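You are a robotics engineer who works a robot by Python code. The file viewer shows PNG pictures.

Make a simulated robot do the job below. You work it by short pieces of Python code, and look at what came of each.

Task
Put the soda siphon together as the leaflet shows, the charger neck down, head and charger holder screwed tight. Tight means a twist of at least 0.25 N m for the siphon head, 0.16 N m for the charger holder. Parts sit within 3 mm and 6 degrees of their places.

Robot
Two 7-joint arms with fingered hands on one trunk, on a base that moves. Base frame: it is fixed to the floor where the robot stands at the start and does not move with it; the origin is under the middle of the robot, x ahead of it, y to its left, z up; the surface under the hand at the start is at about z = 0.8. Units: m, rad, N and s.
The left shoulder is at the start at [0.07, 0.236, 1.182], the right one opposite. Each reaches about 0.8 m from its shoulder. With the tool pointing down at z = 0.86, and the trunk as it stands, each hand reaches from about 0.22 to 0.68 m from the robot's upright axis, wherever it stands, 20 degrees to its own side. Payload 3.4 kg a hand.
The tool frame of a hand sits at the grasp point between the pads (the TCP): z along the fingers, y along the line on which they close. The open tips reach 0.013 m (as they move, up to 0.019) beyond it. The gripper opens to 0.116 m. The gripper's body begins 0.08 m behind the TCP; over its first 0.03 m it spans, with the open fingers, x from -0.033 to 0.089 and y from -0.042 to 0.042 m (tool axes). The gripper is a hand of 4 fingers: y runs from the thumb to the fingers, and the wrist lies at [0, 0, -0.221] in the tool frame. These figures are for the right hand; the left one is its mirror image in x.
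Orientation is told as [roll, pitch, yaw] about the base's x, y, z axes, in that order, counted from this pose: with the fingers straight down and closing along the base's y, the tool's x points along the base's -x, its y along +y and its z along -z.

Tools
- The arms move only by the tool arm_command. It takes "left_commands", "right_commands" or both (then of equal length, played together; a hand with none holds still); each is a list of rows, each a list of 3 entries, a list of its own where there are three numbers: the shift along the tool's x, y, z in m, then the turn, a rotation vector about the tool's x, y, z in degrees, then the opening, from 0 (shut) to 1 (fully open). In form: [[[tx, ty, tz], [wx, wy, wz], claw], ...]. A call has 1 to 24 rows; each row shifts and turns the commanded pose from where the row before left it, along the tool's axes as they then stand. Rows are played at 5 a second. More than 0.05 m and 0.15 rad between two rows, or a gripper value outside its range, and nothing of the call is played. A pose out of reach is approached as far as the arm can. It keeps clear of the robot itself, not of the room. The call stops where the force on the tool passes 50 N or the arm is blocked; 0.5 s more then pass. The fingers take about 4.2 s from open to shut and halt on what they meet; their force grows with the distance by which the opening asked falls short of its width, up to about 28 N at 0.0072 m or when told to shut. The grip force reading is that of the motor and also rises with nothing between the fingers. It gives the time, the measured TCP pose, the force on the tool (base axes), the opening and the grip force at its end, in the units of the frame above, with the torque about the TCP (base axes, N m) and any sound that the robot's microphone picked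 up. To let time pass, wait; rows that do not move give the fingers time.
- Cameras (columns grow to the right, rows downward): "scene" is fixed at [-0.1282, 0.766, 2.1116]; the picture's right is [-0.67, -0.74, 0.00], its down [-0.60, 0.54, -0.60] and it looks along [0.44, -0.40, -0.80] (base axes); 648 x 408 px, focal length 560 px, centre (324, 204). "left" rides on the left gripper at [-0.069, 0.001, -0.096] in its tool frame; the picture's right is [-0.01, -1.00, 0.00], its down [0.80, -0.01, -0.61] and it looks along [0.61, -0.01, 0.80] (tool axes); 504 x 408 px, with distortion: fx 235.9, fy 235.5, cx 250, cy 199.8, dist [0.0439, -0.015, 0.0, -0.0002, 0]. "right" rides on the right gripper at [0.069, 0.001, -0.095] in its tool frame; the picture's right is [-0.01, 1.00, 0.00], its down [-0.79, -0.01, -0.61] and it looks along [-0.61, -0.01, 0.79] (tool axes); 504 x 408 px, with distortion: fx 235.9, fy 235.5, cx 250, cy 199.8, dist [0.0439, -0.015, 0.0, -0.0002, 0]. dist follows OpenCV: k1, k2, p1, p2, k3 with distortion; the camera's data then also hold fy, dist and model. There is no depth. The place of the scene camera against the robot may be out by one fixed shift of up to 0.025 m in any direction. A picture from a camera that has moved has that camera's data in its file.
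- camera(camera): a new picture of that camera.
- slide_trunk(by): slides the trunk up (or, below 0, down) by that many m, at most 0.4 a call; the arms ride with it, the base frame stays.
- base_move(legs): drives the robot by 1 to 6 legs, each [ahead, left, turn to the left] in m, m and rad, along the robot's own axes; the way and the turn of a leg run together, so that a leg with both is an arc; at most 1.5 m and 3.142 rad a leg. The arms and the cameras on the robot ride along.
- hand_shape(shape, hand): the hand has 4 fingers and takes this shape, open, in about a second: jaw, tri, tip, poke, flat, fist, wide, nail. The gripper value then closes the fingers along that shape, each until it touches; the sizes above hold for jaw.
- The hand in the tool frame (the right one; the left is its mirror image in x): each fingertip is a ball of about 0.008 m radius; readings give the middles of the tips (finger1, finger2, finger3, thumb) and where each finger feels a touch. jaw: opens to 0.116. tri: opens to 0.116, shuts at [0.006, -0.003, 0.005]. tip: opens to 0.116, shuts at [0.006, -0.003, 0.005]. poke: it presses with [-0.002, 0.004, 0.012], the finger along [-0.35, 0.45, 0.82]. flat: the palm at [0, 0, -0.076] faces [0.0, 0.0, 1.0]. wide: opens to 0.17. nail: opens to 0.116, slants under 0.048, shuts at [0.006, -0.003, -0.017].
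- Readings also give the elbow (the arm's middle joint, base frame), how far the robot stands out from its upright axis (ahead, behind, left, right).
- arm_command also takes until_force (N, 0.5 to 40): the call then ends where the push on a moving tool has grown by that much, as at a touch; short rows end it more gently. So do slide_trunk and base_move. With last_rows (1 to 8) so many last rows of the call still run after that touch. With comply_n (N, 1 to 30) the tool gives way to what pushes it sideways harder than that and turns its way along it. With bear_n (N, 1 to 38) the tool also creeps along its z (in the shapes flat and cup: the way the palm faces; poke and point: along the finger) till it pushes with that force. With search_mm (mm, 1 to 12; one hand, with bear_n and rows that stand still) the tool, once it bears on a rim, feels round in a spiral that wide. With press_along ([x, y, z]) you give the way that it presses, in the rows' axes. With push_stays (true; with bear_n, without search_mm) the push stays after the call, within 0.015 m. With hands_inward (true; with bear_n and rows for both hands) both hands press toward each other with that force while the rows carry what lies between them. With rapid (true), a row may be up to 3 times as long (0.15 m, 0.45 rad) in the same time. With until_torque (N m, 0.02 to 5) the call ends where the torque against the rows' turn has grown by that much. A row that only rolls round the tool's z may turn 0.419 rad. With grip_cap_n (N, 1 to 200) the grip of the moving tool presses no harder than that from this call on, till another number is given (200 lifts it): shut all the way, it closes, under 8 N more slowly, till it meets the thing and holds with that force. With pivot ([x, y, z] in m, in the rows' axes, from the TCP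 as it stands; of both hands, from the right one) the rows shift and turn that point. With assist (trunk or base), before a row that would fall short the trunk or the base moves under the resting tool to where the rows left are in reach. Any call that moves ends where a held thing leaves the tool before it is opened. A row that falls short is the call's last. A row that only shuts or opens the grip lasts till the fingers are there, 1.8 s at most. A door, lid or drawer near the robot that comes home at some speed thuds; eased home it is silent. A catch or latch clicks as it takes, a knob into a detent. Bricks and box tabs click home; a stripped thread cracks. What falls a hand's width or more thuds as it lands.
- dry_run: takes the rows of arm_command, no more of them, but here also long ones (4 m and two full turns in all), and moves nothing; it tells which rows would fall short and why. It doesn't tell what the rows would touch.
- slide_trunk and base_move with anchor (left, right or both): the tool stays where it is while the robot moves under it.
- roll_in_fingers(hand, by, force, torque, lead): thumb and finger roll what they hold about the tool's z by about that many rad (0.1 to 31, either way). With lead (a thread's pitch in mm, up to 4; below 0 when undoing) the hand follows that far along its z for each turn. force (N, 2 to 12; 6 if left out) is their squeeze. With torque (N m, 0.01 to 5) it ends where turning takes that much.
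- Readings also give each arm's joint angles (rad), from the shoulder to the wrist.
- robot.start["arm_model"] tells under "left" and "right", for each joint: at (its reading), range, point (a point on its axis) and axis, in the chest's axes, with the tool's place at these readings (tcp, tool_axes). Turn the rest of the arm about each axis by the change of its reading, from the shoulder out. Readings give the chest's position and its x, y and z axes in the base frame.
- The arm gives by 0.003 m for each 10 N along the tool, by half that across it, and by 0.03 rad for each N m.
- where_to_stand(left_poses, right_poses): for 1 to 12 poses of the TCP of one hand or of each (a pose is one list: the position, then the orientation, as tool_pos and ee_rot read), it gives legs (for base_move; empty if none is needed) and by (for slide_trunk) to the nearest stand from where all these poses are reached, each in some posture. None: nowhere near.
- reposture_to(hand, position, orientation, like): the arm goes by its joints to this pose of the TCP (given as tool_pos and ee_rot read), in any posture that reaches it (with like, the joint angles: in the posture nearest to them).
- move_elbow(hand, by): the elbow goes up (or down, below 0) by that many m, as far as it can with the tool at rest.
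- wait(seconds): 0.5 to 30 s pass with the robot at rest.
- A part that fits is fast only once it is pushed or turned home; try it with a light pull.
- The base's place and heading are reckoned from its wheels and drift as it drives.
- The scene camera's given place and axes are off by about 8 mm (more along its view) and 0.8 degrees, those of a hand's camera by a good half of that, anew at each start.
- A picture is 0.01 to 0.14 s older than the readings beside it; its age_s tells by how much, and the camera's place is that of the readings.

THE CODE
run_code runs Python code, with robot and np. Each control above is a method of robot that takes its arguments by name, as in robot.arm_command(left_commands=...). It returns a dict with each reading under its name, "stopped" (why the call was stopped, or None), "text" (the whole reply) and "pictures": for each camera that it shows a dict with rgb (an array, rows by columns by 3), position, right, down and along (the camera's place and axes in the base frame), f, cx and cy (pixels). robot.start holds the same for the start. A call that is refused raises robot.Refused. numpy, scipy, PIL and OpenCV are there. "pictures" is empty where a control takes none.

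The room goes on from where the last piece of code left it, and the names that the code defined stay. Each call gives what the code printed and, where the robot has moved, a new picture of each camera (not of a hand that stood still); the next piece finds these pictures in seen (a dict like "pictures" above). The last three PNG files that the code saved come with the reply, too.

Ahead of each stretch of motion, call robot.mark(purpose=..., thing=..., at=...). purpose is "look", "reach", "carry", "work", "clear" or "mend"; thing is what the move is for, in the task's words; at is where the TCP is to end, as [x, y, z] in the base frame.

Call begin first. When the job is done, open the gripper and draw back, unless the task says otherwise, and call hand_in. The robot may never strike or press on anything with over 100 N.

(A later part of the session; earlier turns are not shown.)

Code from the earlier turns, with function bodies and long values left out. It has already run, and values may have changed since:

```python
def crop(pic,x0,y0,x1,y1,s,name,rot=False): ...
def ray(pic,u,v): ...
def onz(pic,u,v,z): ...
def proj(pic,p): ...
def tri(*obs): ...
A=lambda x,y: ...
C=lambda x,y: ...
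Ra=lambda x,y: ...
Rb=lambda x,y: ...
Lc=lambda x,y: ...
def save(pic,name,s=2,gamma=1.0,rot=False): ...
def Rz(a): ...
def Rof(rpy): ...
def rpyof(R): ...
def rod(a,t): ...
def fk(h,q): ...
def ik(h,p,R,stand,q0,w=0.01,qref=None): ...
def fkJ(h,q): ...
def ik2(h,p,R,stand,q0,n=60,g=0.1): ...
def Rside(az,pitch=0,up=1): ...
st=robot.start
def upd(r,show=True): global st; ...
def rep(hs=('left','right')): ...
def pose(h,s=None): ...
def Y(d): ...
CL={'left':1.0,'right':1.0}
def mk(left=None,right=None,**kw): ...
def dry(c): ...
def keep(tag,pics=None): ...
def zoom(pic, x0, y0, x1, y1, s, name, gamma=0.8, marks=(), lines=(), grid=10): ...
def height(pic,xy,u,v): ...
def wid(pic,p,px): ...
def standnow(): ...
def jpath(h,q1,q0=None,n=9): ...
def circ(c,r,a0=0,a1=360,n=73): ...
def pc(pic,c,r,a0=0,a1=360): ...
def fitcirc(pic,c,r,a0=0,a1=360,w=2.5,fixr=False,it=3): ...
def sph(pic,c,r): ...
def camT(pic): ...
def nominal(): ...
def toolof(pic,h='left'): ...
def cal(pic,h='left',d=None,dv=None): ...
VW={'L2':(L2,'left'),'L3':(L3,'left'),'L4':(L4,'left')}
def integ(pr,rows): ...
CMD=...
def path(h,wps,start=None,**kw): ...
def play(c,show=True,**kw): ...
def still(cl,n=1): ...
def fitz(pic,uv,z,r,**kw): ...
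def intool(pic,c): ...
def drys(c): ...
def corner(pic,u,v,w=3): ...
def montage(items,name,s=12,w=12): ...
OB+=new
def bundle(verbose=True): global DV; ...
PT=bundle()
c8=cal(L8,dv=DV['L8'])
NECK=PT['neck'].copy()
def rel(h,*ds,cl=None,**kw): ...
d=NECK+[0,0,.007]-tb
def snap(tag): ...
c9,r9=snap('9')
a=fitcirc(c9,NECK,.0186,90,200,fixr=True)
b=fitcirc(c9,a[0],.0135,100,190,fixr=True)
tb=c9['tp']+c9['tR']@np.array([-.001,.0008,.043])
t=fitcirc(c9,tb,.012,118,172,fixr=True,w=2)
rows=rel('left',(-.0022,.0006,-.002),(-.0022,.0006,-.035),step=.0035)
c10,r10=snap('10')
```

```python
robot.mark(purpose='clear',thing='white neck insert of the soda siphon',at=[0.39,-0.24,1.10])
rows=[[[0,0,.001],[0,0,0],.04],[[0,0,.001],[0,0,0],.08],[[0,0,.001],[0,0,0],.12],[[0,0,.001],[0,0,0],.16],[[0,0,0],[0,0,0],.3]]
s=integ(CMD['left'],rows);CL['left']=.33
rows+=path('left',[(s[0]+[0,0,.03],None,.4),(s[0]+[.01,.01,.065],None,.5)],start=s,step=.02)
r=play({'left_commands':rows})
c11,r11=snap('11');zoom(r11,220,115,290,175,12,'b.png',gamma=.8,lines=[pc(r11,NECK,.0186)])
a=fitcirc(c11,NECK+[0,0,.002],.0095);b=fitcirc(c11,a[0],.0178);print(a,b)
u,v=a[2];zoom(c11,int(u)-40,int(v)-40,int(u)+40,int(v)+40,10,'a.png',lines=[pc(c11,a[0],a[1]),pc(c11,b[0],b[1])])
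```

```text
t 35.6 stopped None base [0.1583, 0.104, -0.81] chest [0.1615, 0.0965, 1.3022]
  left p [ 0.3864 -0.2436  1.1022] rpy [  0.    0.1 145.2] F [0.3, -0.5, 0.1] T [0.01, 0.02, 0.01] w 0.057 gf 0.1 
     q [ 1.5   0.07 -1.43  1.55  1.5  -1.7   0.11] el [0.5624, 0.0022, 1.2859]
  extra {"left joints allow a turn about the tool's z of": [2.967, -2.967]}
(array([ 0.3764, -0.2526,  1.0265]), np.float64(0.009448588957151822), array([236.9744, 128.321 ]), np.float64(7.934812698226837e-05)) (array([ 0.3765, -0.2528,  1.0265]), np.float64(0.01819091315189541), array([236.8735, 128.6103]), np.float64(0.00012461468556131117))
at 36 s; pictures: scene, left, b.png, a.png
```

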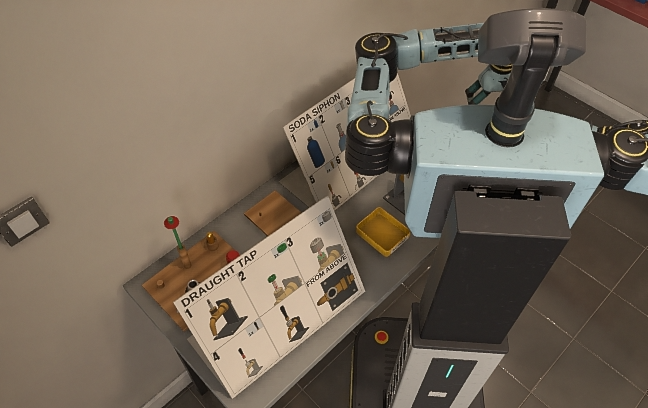

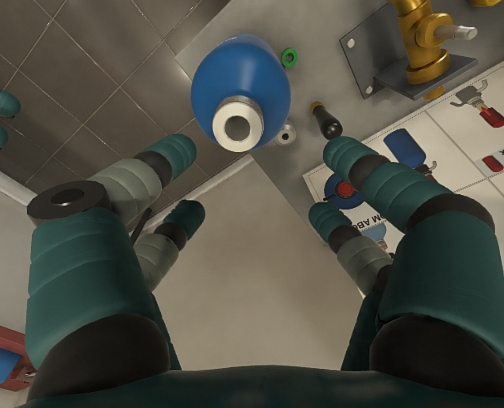

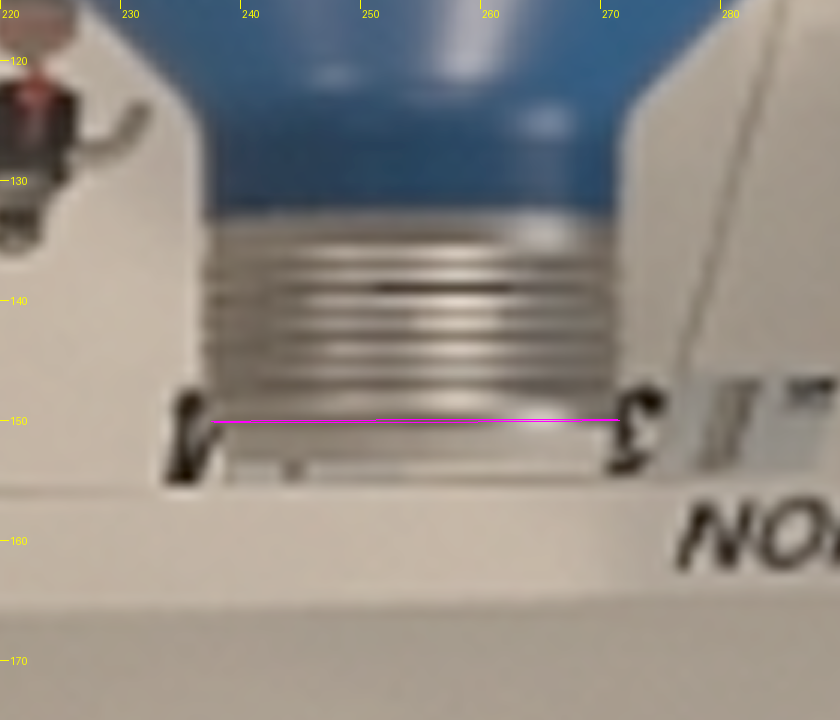

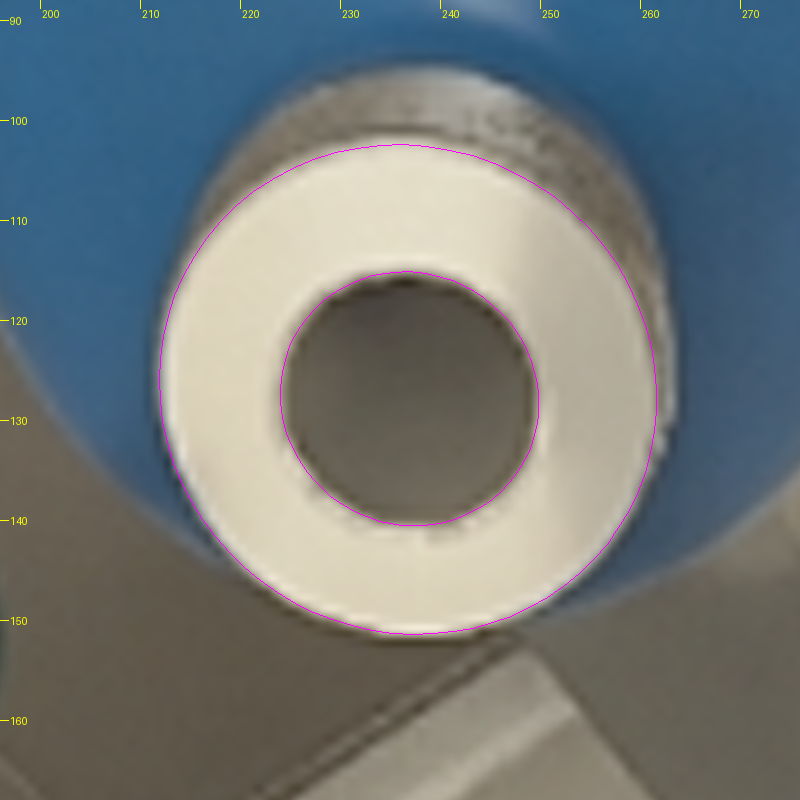

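```python
robot.mark(purpose='reach',thing='riser tube of the soda siphon',at=[0.694,0.53,1.027])
r=upd(robot.hand_shape(shape='tri',hand='left'),False);rep(['left']);print(r['left_fingertips']);CL['left']=1.
for yw in (-180,-135,-100):
    c=mk(left=[((.56,-.06,1.13),Y(-205+(yw+180)*.3),.7),((.655,.15,1.13),Y(-190+(yw+180)*.6),.5),((.675,.33,1.11),Y(-180+(yw+180)*.8),.35),((.687,.527,1.07),Y(yw),.3)])
    print(yw,len(c['left_commands']));print(drys(c) if len(c['left_commands'])<=24 else '')
```

```text
t 36.5 stopped None base [0.1583, 0.104, -0.81] chest [0.1614, 0.0963, 1.3022]
  left p [ 0.3861 -0.2438  1.1023] rpy [  0.    0.1 145.2] F [0.3, -0.3, -0.6] T [-0.01, 0.01, -0.02] w 0.1144 gf 0.0 
     q [ 1.5   0.07 -1.43  1.55  1.5  -1.7   0.11] el [0.5615, 0.0075, 1.2863]
[[-0.0184, 0.0649, 0.0058], [0.0192, 0.065, 0.0051], [0.0188, -0.0656, 0.005], [-0.0182, -0.0658, 0.0049]]
-180 23
['every row is in reach']
-135 23
['every row is in reach']
-100 23
['every row is in reach']
at 37 s; pictures: scene, left
```

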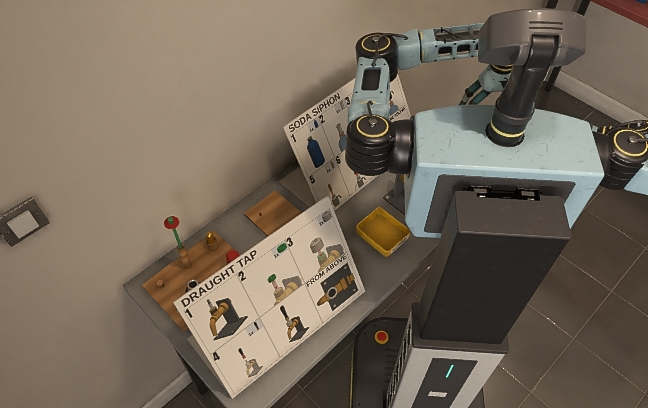

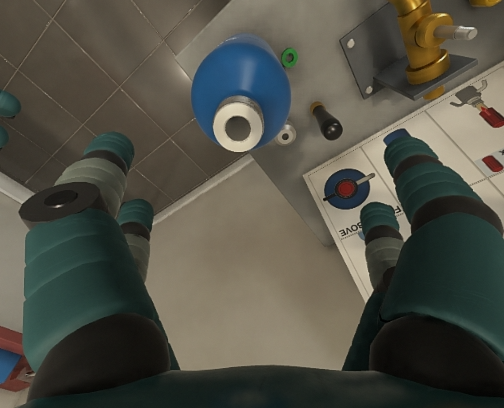

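```python
yw=-150
c=mk(left=[((.56,-.06,1.13),Y(-205+(yw+180)*.3),.7),((.655,.15,1.13),Y(-190+(yw+180)*.6),.5),((.675,.33,1.11),Y(-180+(yw+180)*.8),.3),((.690,.529,1.065),Y(yw),.2)])
d=drys(c);print(d)
if d==['every row is in reach']: play(c)
print(st['left_fingertips'])
c12,r12=snap('12');print(c12['tp'])
tips=[c12['tp']+c12['tR']@np.array(t) for t in st['left_fingertips']]
zoom(c12,170,100,350,250,7,'a.png',lines=[sph(c12,t,.008) for t in tips]+[pc(c12,PT['rtop'],.0056)])
```

```text
['every row is in reach']
t 42.4 stopped None base [0.1583, 0.104, -0.81] chest [0.1608, 0.1001, 1.3021]
  left p [0.6902 0.5309 1.0653] rpy [   0.2   -0.2 -150.1] F [1.3, 0.6, 0.2] T [-0.02, 0.02, 0.01] w 0.0227 gf 0.0 
     q [ 1.51  2.45 -1.62  1.59  1.62 -1.48 -1.1 ] el [0.3892, 0.4869, 1.3128]
  extra {"left joints allow a turn about the tool's z of": [1.92, -4.014]}
[[-0.0188, 0.019, 0.0053], [0.0189, 0.0203, 0.0045], [0.0184, -0.02, 0.0048], [-0.0181, -0.0199, 0.0035]]
[0.6897 0.5293 1.0672]
at 42 s; pictures: scene, left, a.png
```

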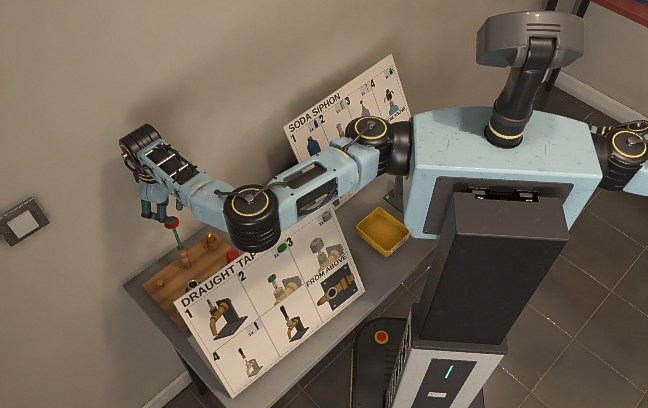

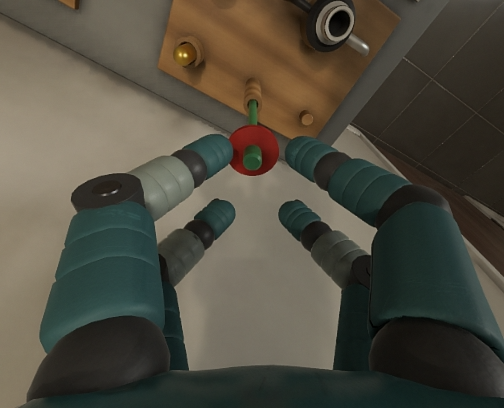

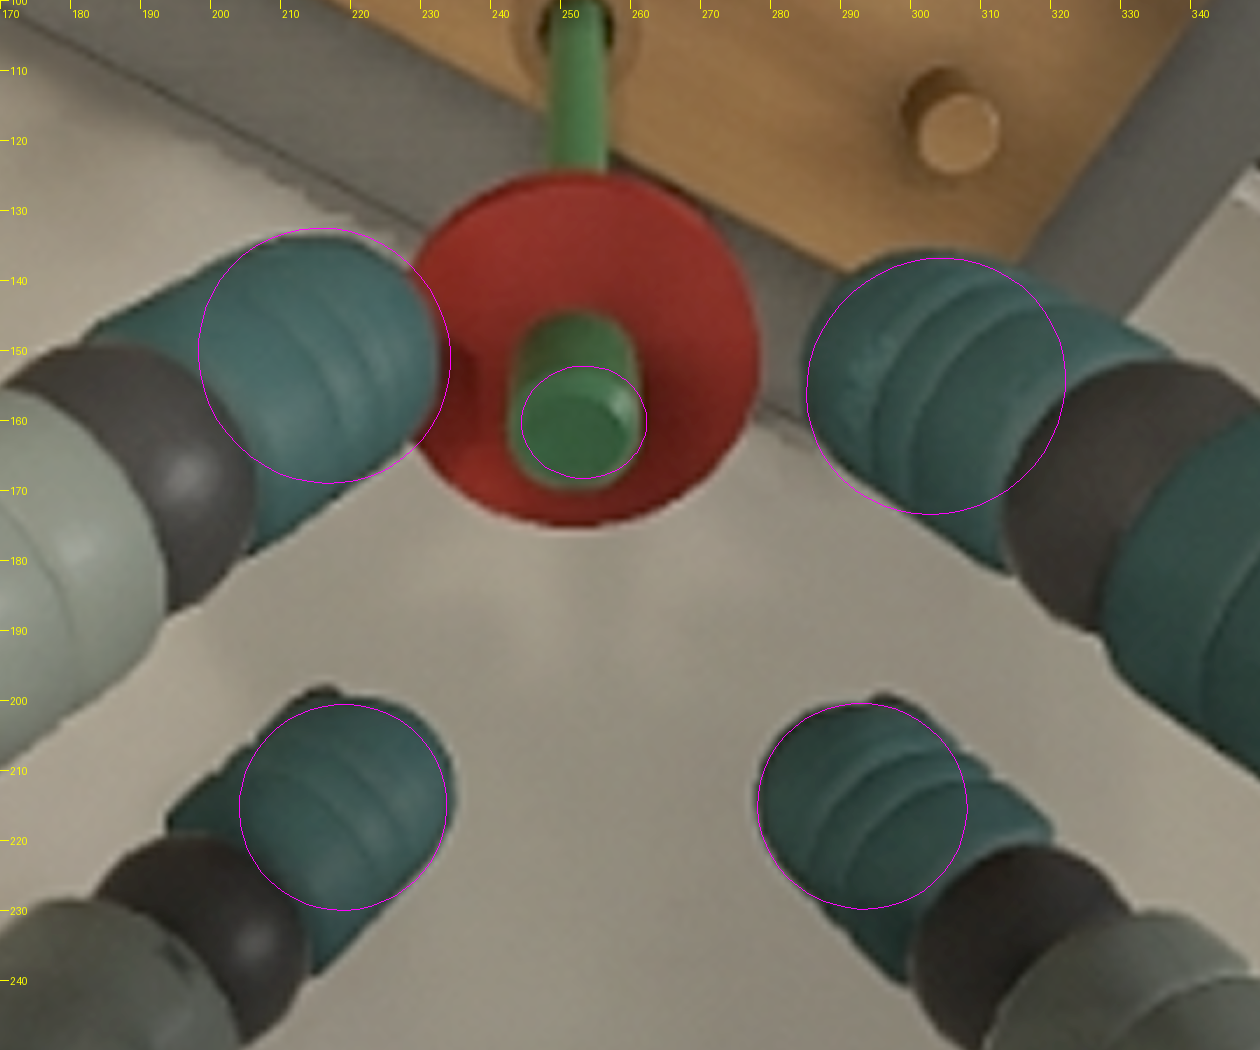

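```python
z=1.0135
for v,rng in (('L2',(0,360)),('L3',(20,280)),('L12',(-30,260))):
    c=cal(VW[v][0]);a=fitcirc(c,[.694,.53,z],.018,*rng);print(v,a);OB.append(('disc',v,*a[2],.4))
OB+=[('disc','R8',422.2,144,.6),('rtop','L12',252,162.4,.4)]
L12=VW['L12'][0]
nw=[('bc1','L12',*proj(c12,PT['bc1'])),('bc2','L12',*proj(c12,PT['bc2'])),('chg','L12',*proj(c12,PT['chg']))]
zoom(c12,150,0,400,130,6,'a.png',marks=[o[2:] for o in nw])
PT=bundle()
c12=cal(L12,dv=DV['L12']);print(fitcirc(c12,PT['disc'],.018,-30,260),intool(c12,PT['disc']))
```

```text
L2 (array([0.6946, 0.5299, 1.0135]), np.float64(0.018644080614214048), array([197.6858, 224.6667]), np.float64(0.0006012846033719328))
L3 (array([0.6921, 0.5307, 1.0135]), np.float64(0.01794021468521036), array([148.0836, 121.6985]), np.float64(0.0001392276306283781))
L12 (array([0.6951, 0.5291, 1.0135]), np.float64(0.018440625446552103), array([251.6893, 151.7552]), np.float64(0.00018246441281261246))
cost 20.99744109503044 
L [ 0.0029  0.0032  0.0037 -0.0053  0.0013 -0.0036] [0.0006 0.0004 0.0008 0.0025 0.0024 0.0032] 
R [ 0.006   0.0007 -0.0105 -0.0017  0.0018 -0.0047] [0.0006 0.0005 0.0006 0.0021 0.0027 0.003 ]
ball [ 0.4791 -0.1878  0.9032] [0.0022 0.0012 0.0063]
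bc1 [0.7408 0.4139 0.8082] [0.0009 0.001  0.0016]
bc2 [0.7267 0.6518 0.8113] [0.0014 0.0009 0.0026]
chg [0.6991 0.4453 0.8656] [0.0009 0.0008 0.0019]
disc [0.6946 0.5299 1.0121] [0.0007 0.0005 0.0012]
lBR [ 0.5813 -0.2623  0.808 ] [0.0025 0.0014 0.0042]
lTL [0.7157 0.1654 1.0653] [0.0013 0.0017 0.0016]
lTR [ 0.7311 -0.2559  1.0659] [0.0021 0.0011 0.0019]
neck [ 0.3767 -0.2537  1.0244] [0.0007 0.0006 0.0008]
nut [ 0.4816 -0.2481  0.8351] [0.0018 0.0012 0.006 ]
rtop [0.6945 0.5299 1.0272] [0.0007 0.0006 0.0012]
tc [0.7675 0.689  0.7979] [0.0022 0.0016 0.0036]
white [0.69   0.6152 0.868 ] [0.0009 0.0006 0.0016]
L12 [-0.0009  0.0004 -0.0003  0.0002  0.0003  0.    ]
L2 [-0.0001 -0.0002 -0.0002 -0.0003 -0.0007  0.0006]
L3 [ 0.0013  0.      0.0006 -0.0001 -0.0008  0.0007]
L4 [ 0.0002  0.0002  0.0003 -0.0001  0.0003 -0.0006]
L5 [-0.0006 -0.0006 -0.0005  0.      0.     -0.    ]
L7 [-0.      0.0002  0.0003  0.0005  0.0001 -0.0001]
L8 [ 0.0003 -0.0004 -0.0006 -0.0004 -0.0001 -0.    ]
R2 [ 0.      0.0001  0.      0.0002 -0.0001 -0.0001]
R7 [-0.0001  0.0001 -0.0001  0.0001  0.      0.0004]
R8 [-0.0003  0.0003  0.0004 -0.0005  0.0001 -0.0001]
[] [ 0.5 -1.  -0.8 -1.1  0.6  0.1 -0.9  0.5 -0.1 -0.4  0.2 -0.6 -0.3  0.4
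 -0.3  0.5  0.3  1.5  0.7  1.5]
(array([0.6946, 0.5298, 1.0121]), np.float64(0.018564709266883483), array([251.6914, 151.7519]), np.float64(0.0001806166172479695)) [0.0053 0.0025 0.0547]
at 42 s; pictures: a.png
```

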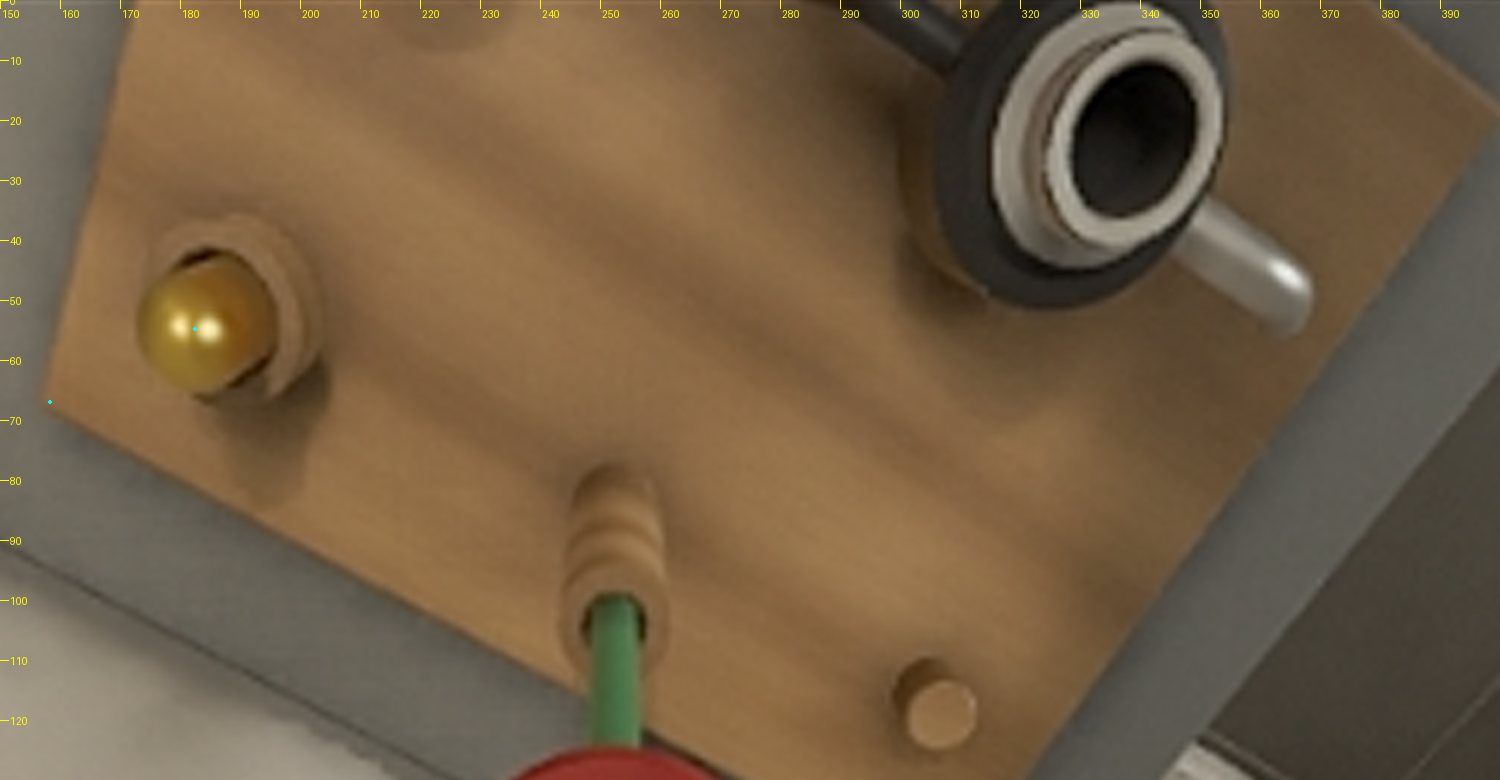

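```python
robot.mark(purpose='reach',thing='riser tube of the soda siphon',at=[0.6946,0.53,1.015])
CL['left']=.32
r=play(mk(left=[((.695,.5295,1.035),Y(-150),.32),((.695,.5295,1.0145),Y(-150),.32)],step=.012))
c13,r13=snap('13');print(c13['tp'],st['left_fingertips'])
a=fitcirc(c13,PT['disc'],.0183);b=fitcirc(c13,PT['rtop'],.0045,w=1.5);print(a,intool(c13,a[0]),b,intool(c13,b[0]))
tips=[c13['tp']+c13['tR']@np.array(t) for t in st['left_fingertips']]
zoom(c13,170,100,350,250,7,'a.png',lines=[sph(c13,t,.008) for t in tips]+[pc(c13,a[0],a[1])])
```

```text
t 43.9 stopped None base [0.1583, 0.104, -0.81] chest [0.161, 0.1002, 1.3021]
  left p [0.6954 0.5289 1.0153] rpy [   0.2   -0.2 -150.1] F [-0.4, 0.2, 0.3] T [0.0, 0.04, -0.02] w 0.0367 gf 0.2 
     q [ 1.56  2.41 -1.77  1.55  1.59 -1.37 -1.1 ] el [0.4011, 0.4858, 1.2975]
  extra {"left joints allow a turn about the tool's z of": [1.92, -4.014]}
[0.6943 0.5292 1.0158] [[-0.0187, 0.0267, 0.0053], [0.0189, 0.0274, 0.0055], [0.0188, -0.0272, 0.0049], [-0.0184, -0.0264, 0.0053]]
(array([0.6943, 0.5297, 1.0121]), np.float64(0.018679987018230444), array([258.2409, 188.5464]), np.float64(0.00019718295279502057)) [ 0.0003 -0.0004  0.0037] (array([0.695 , 0.5302, 1.0272]), np.float64(0.005234812975886607), array([258.9586, 209.0918]), np.float64(0.0002568513386178167)) [ 0.001  -0.0004 -0.0114]
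at 44 s; pictures: scene, left, a.png
```

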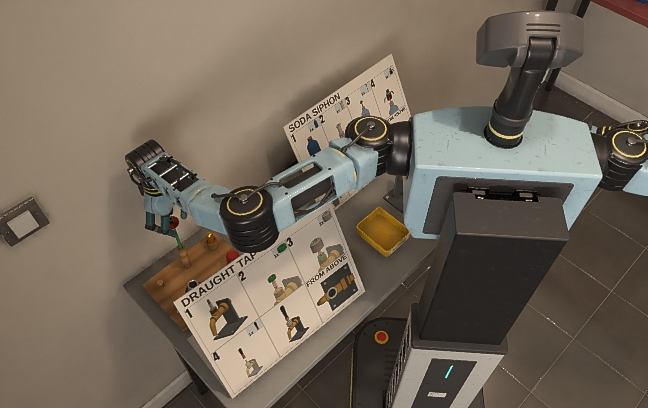

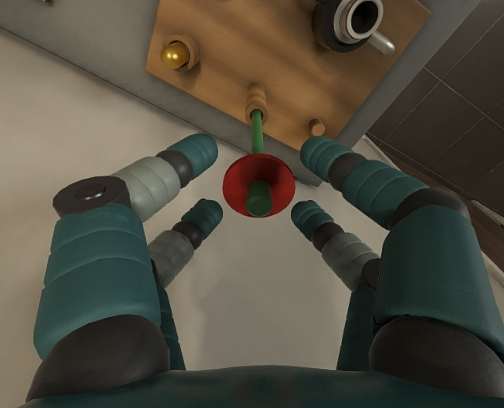

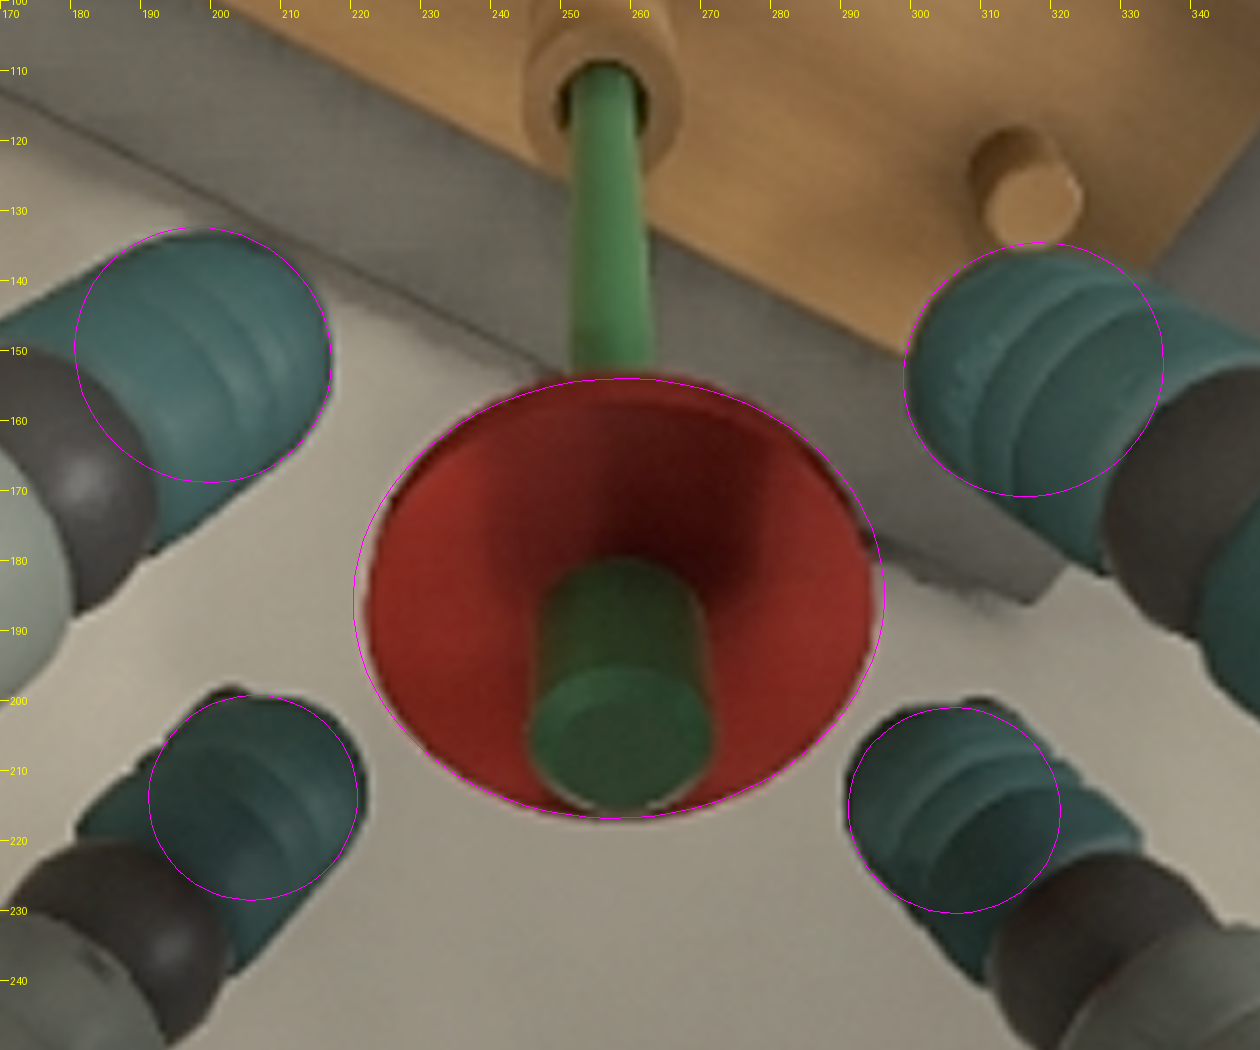

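```python
r=play({'left_commands':still(.135,2)},grip_cap_n=8);print(st['left_fingertips'])
c14,r14=snap('14')
a=fitz(c14,(258,187),1.012,.018);print(a,intool(c14,a[0]))
zoom(c14,170,70,350,250,6,'a.png',lines=[pc(c14,a[0],.018)])
```

```text
t 45.3 stopped None base [0.1583, 0.104, -0.81] chest [0.1609, 0.1002, 1.3021]
  left p [0.6953 0.5289 1.0154] rpy [   0.2   -0.2 -150.1] F [-0.3, 0.5, -0.8] T [0.02, 0.0, -0.02] w 0.0171 gf 7.4 
     q [ 1.56  2.41 -1.77  1.55  1.59 -1.37 -1.1 ] el [0.4011, 0.4858, 1.2975]
  extra {'left_mean force': [-0.01, 0.17, -0.1], 'left_touch': [[-0.0135, 0.0102, 0.0027], [0.0139, 0.0109, 0.0041], [0.0138, -0.0107, 0.0029], [-0.014, -0.0101, 0.0032]], 'right_mean force': [-0.16, -0.03, 0.08], "left joints allow a turn about the tool's z of": [1.92, -4.014]}
[[-0.0187, 0.0138, 0.0031], [0.0186, 0.0143, 0.0038], [0.0192, -0.0154, 0.0029], [-0.0185, -0.0128, 0.0028]]
(array([0.6953, 0.5301, 1.0134]), array([257.6858, 191.8084]), np.float64(0.00013871641536216534)) [ 0.0014 -0.0001  0.0024]
at 45 s; pictures: scene, left, a.png
```

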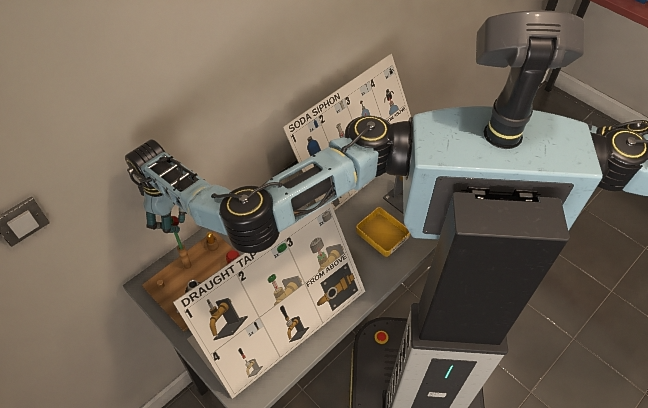

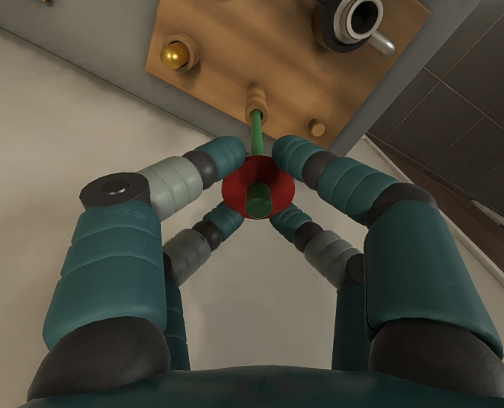

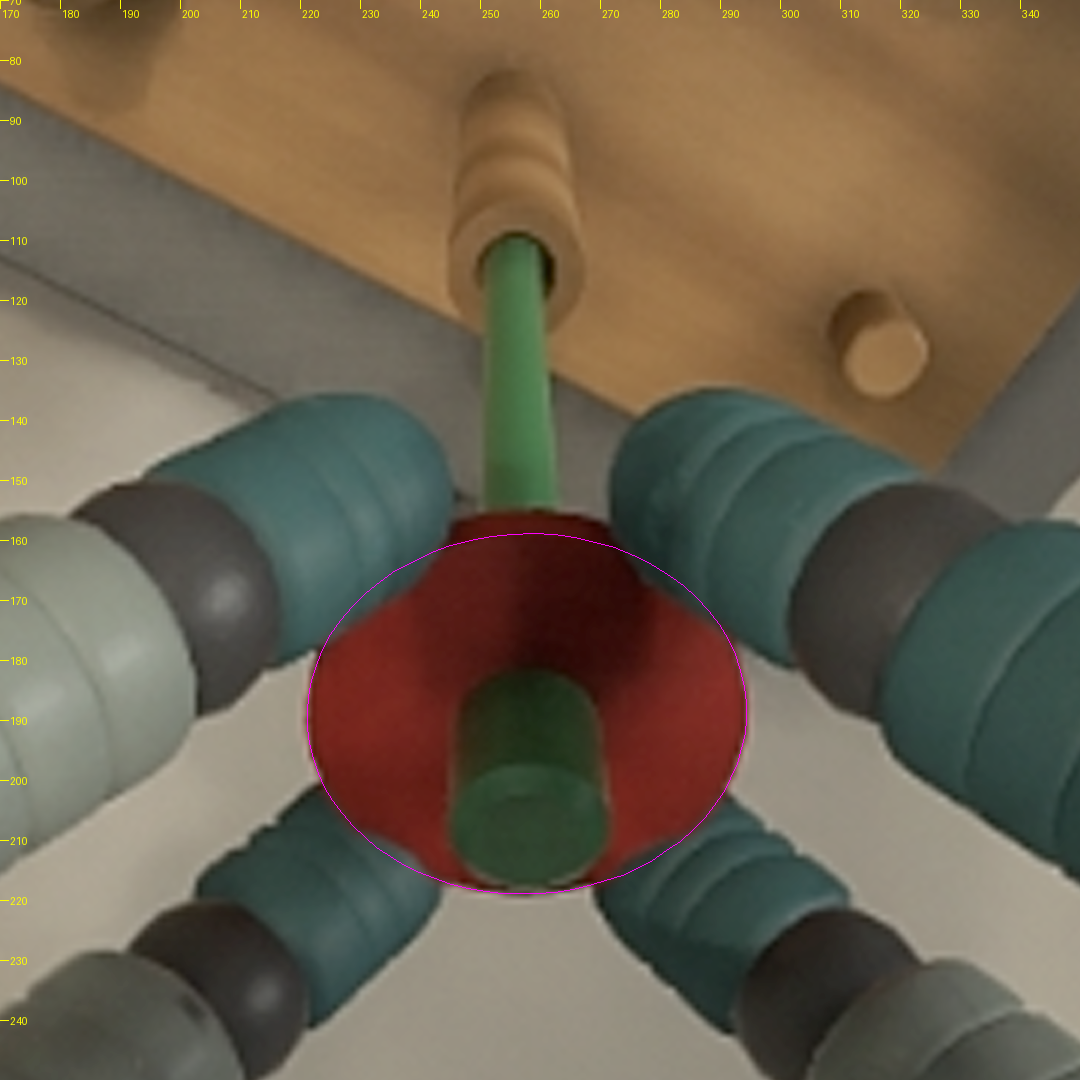

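```python
robot.mark(purpose='carry',thing='riser tube of the soda siphon',at=[0.376,-0.253,1.035])
r=upd(robot.slide_trunk(by=0.11,anchor='right'))
c15,r15=snap('15');print(c15['tp'],r15['tp'],st['left_fingertips'])
CMD['left']=(CMD['left'][0]+[0,0,.11],CMD['left'][1])
zoom(c15,200,50,320,230,6,'a.png')
```

```text
t 47.7 stopped None base [0.1583, 0.104, -0.81] chest [0.1606, 0.0995, 1.4136]
  left p [0.6952 0.5287 1.1245] rpy [   0.2   -0.2 -150.1] F [-0.2, -0.1, -0.7] T [0.01, 0.03, 0.02] w 0.0171 gf 7.0 
     q [ 1.58  2.41 -1.78  1.55  1.57 -1.37 -1.1 ] el [0.3997, 0.4894, 1.4054]
  right p [ 0.2522 -0.311   1.0467] rpy [ -0.3 -64.9  23.2] F [0.2, -0.4, 0.2] T [-0.01, -0.01, 0.0] w 0.1159 gf 0.0 
     q [ 1.42  1.4  -2.39  1.87  0.22  0.6  -0.99] el [-0.1099, -0.342, 1.384]
  extra {'left_touch': [[-0.0144, 0.0095, 0.0032], [0.0144, 0.0117, 0.0044], [0.0143, -0.0106, 0.0042], [-0.0138, -0.0105, 0.0028]]}
[0.6949 0.5305 1.1244] [ 0.2521 -0.3106  1.0459] [[-0.0187, 0.0138, 0.0031], [0.0186, 0.0143, 0.0038], [0.0192, -0.0152, 0.0041], [-0.0185, -0.0128, 0.0028]]
at 48 s; pictures: scene, left, a.png
```

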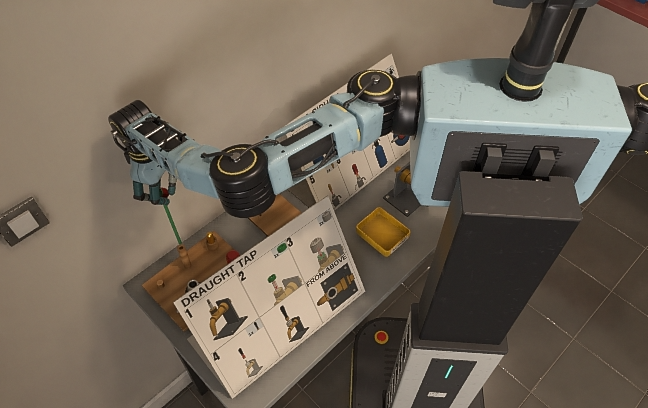

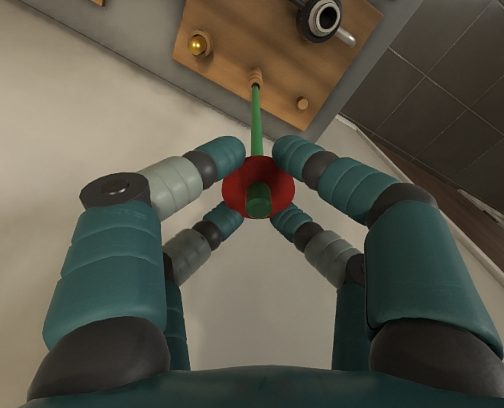

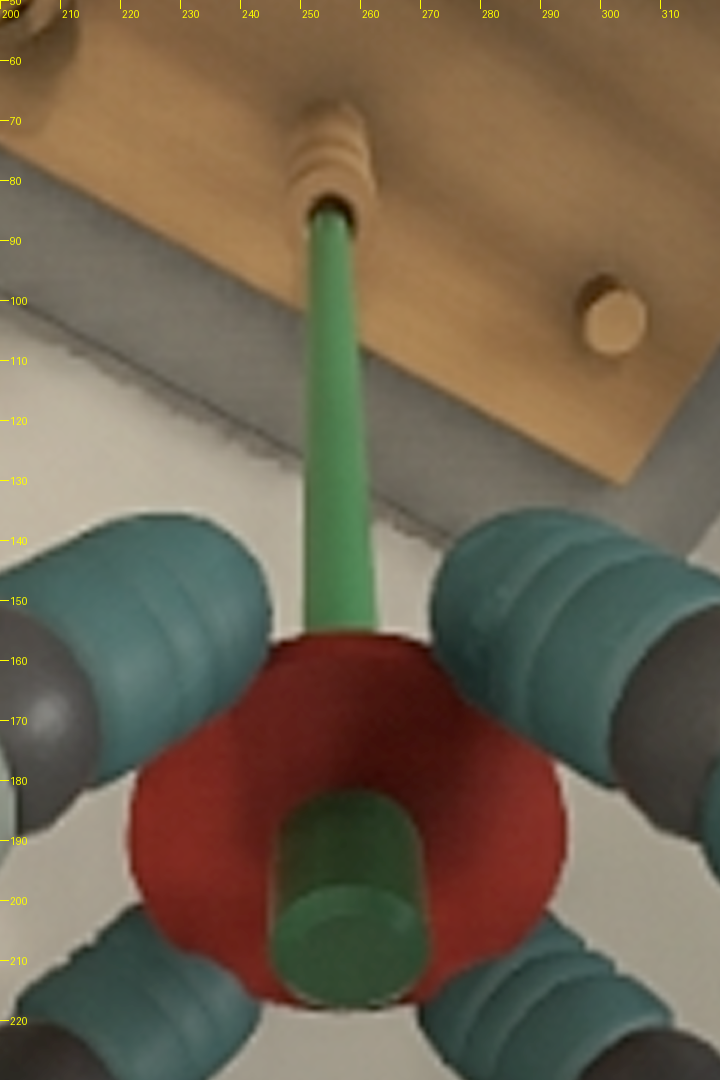

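```python
p0=CMD['left'][0]
c=mk(left=[(p0+[-.003,-.01,.03],Y(-150)),((.675,.33,1.21),Y(-170)),((.645,.15,1.24),Y(-190)),((.55,-.07,1.26),Y(-218)),((.3765,-.2525,1.255),Y(-245))],step=.043)
d=drys(c) if len(c['left_commands'])<=24 else 'long';print(len(c['left_commands']),d)
if d==['every row is in reach']:
    play(c)
    c16,r16=snap('16');print(c16['tp'],r16['tp'])
    zoom(c16,220,50,290,130,12,'a.png');zoom(r16,220,125,290,215,11,'b.png',gamma=.7,lines=[pc(r16,NECK,.0186)])
```

```text
23 ['every row is in reach']
t 53.8 stopped None base [0.1583, 0.104, -0.81] chest [0.1604, 0.0949, 1.4124]
  left p [ 0.3763 -0.2549  1.2544] rpy [ -0.1  -0.1 115.2] F [-0.6, 0.2, 0.2] T [0.0, 0.01, 0.04] w 0.0167 gf 6.2 
     q [ 1.6   0.   -1.4   1.46  1.57 -1.75 -0.43] el [0.547, -0.005, 1.4248]
  extra {'left_touch': [[-0.014, 0.0103, 0.0044], [0.0141, 0.0113, 0.0037], [0.0136, -0.0104, 0.0043], [-0.0144, -0.0105, 0.0043]], "left joints allow a turn about the tool's z of": [2.443, -3.491]}
[ 0.3765 -0.2532  1.2561] [ 0.2518 -0.3128  1.0456]
at 54 s; pictures: scene, left, a.png, b.png
```

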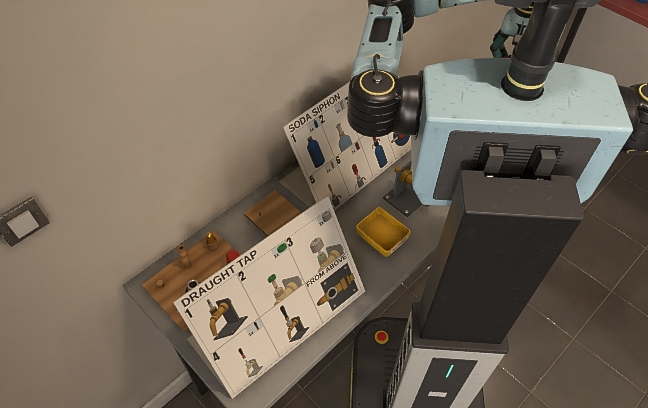

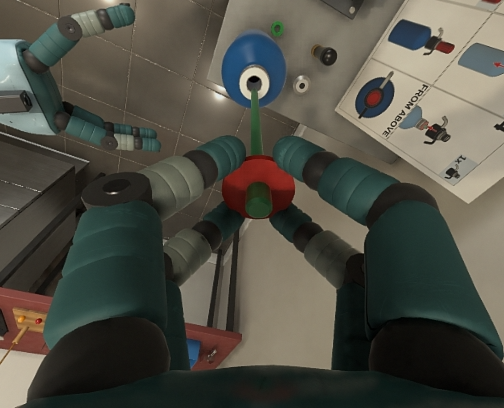

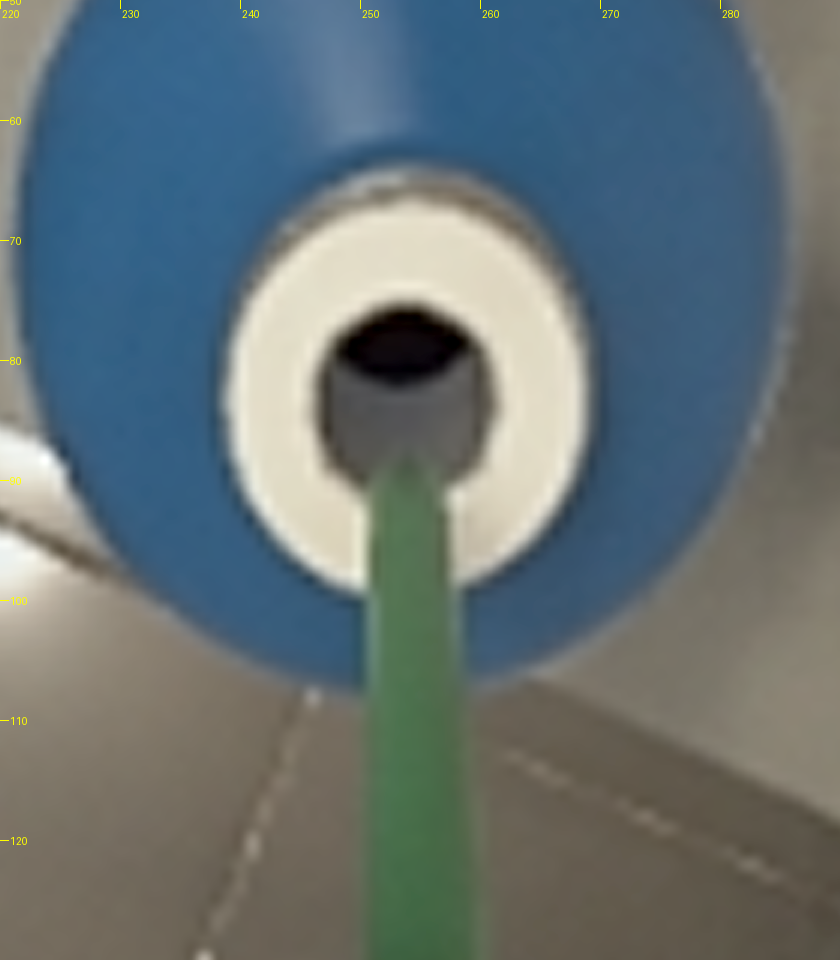

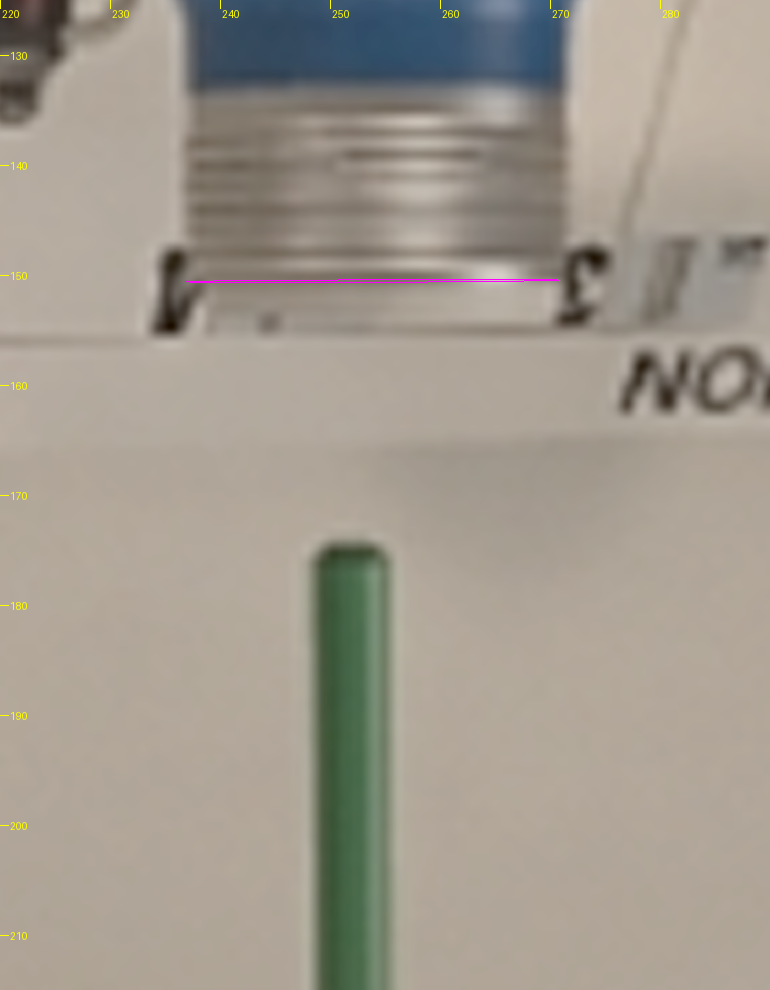

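```python
r=play(rel('left',(-.0004,.001,-.02),(-.0004,.0005,-.205),step=.017))
c17,r17=snap('17');print(c17['tp'])
disc=c17['tp']+c17['tR']@np.array([.0005,0,.004])
zoom(c17,215,115,300,200,11,'a.png',lines=[pc(c17,[.376,-.2523,1.028],.018),pc(c17,[.376,-.2523,1.028],.0095)]);zoom(r17,220,125,290,200,12,'b.png',gamma=.7,lines=[pc(r17,NECK,.0186),pc(r17,disc,.018)])
```

```text
t 57.3 stopped None base [0.1583, 0.104, -0.81] chest [0.1608, 0.0958, 1.4132]
  left p [ 0.3752 -0.2514  1.0509] rpy [ -0.1  -0.1 115.2] F [-0.1, 0.4, 0.5] T [0.01, 0.03, 0.03] w 0.0168 gf 5.5 
     q [ 1.28 -0.01 -1.7   1.38  1.31 -1.4  -0.46] el [0.5348, 0.0029, 1.3333]
  extra {'left_touch': [[-0.0144, 0.0098, 0.0028], [0.0133, 0.0109, 0.0038], [0.0133, -0.0105, 0.0034], [-0.0143, -0.0107, 0.0036]], "left joints allow a turn about the tool's z of": [2.443, -3.84]}
[ 0.3748 -0.251   1.0507]
at 57 s; pictures: scene, left, a.png, b.png
```

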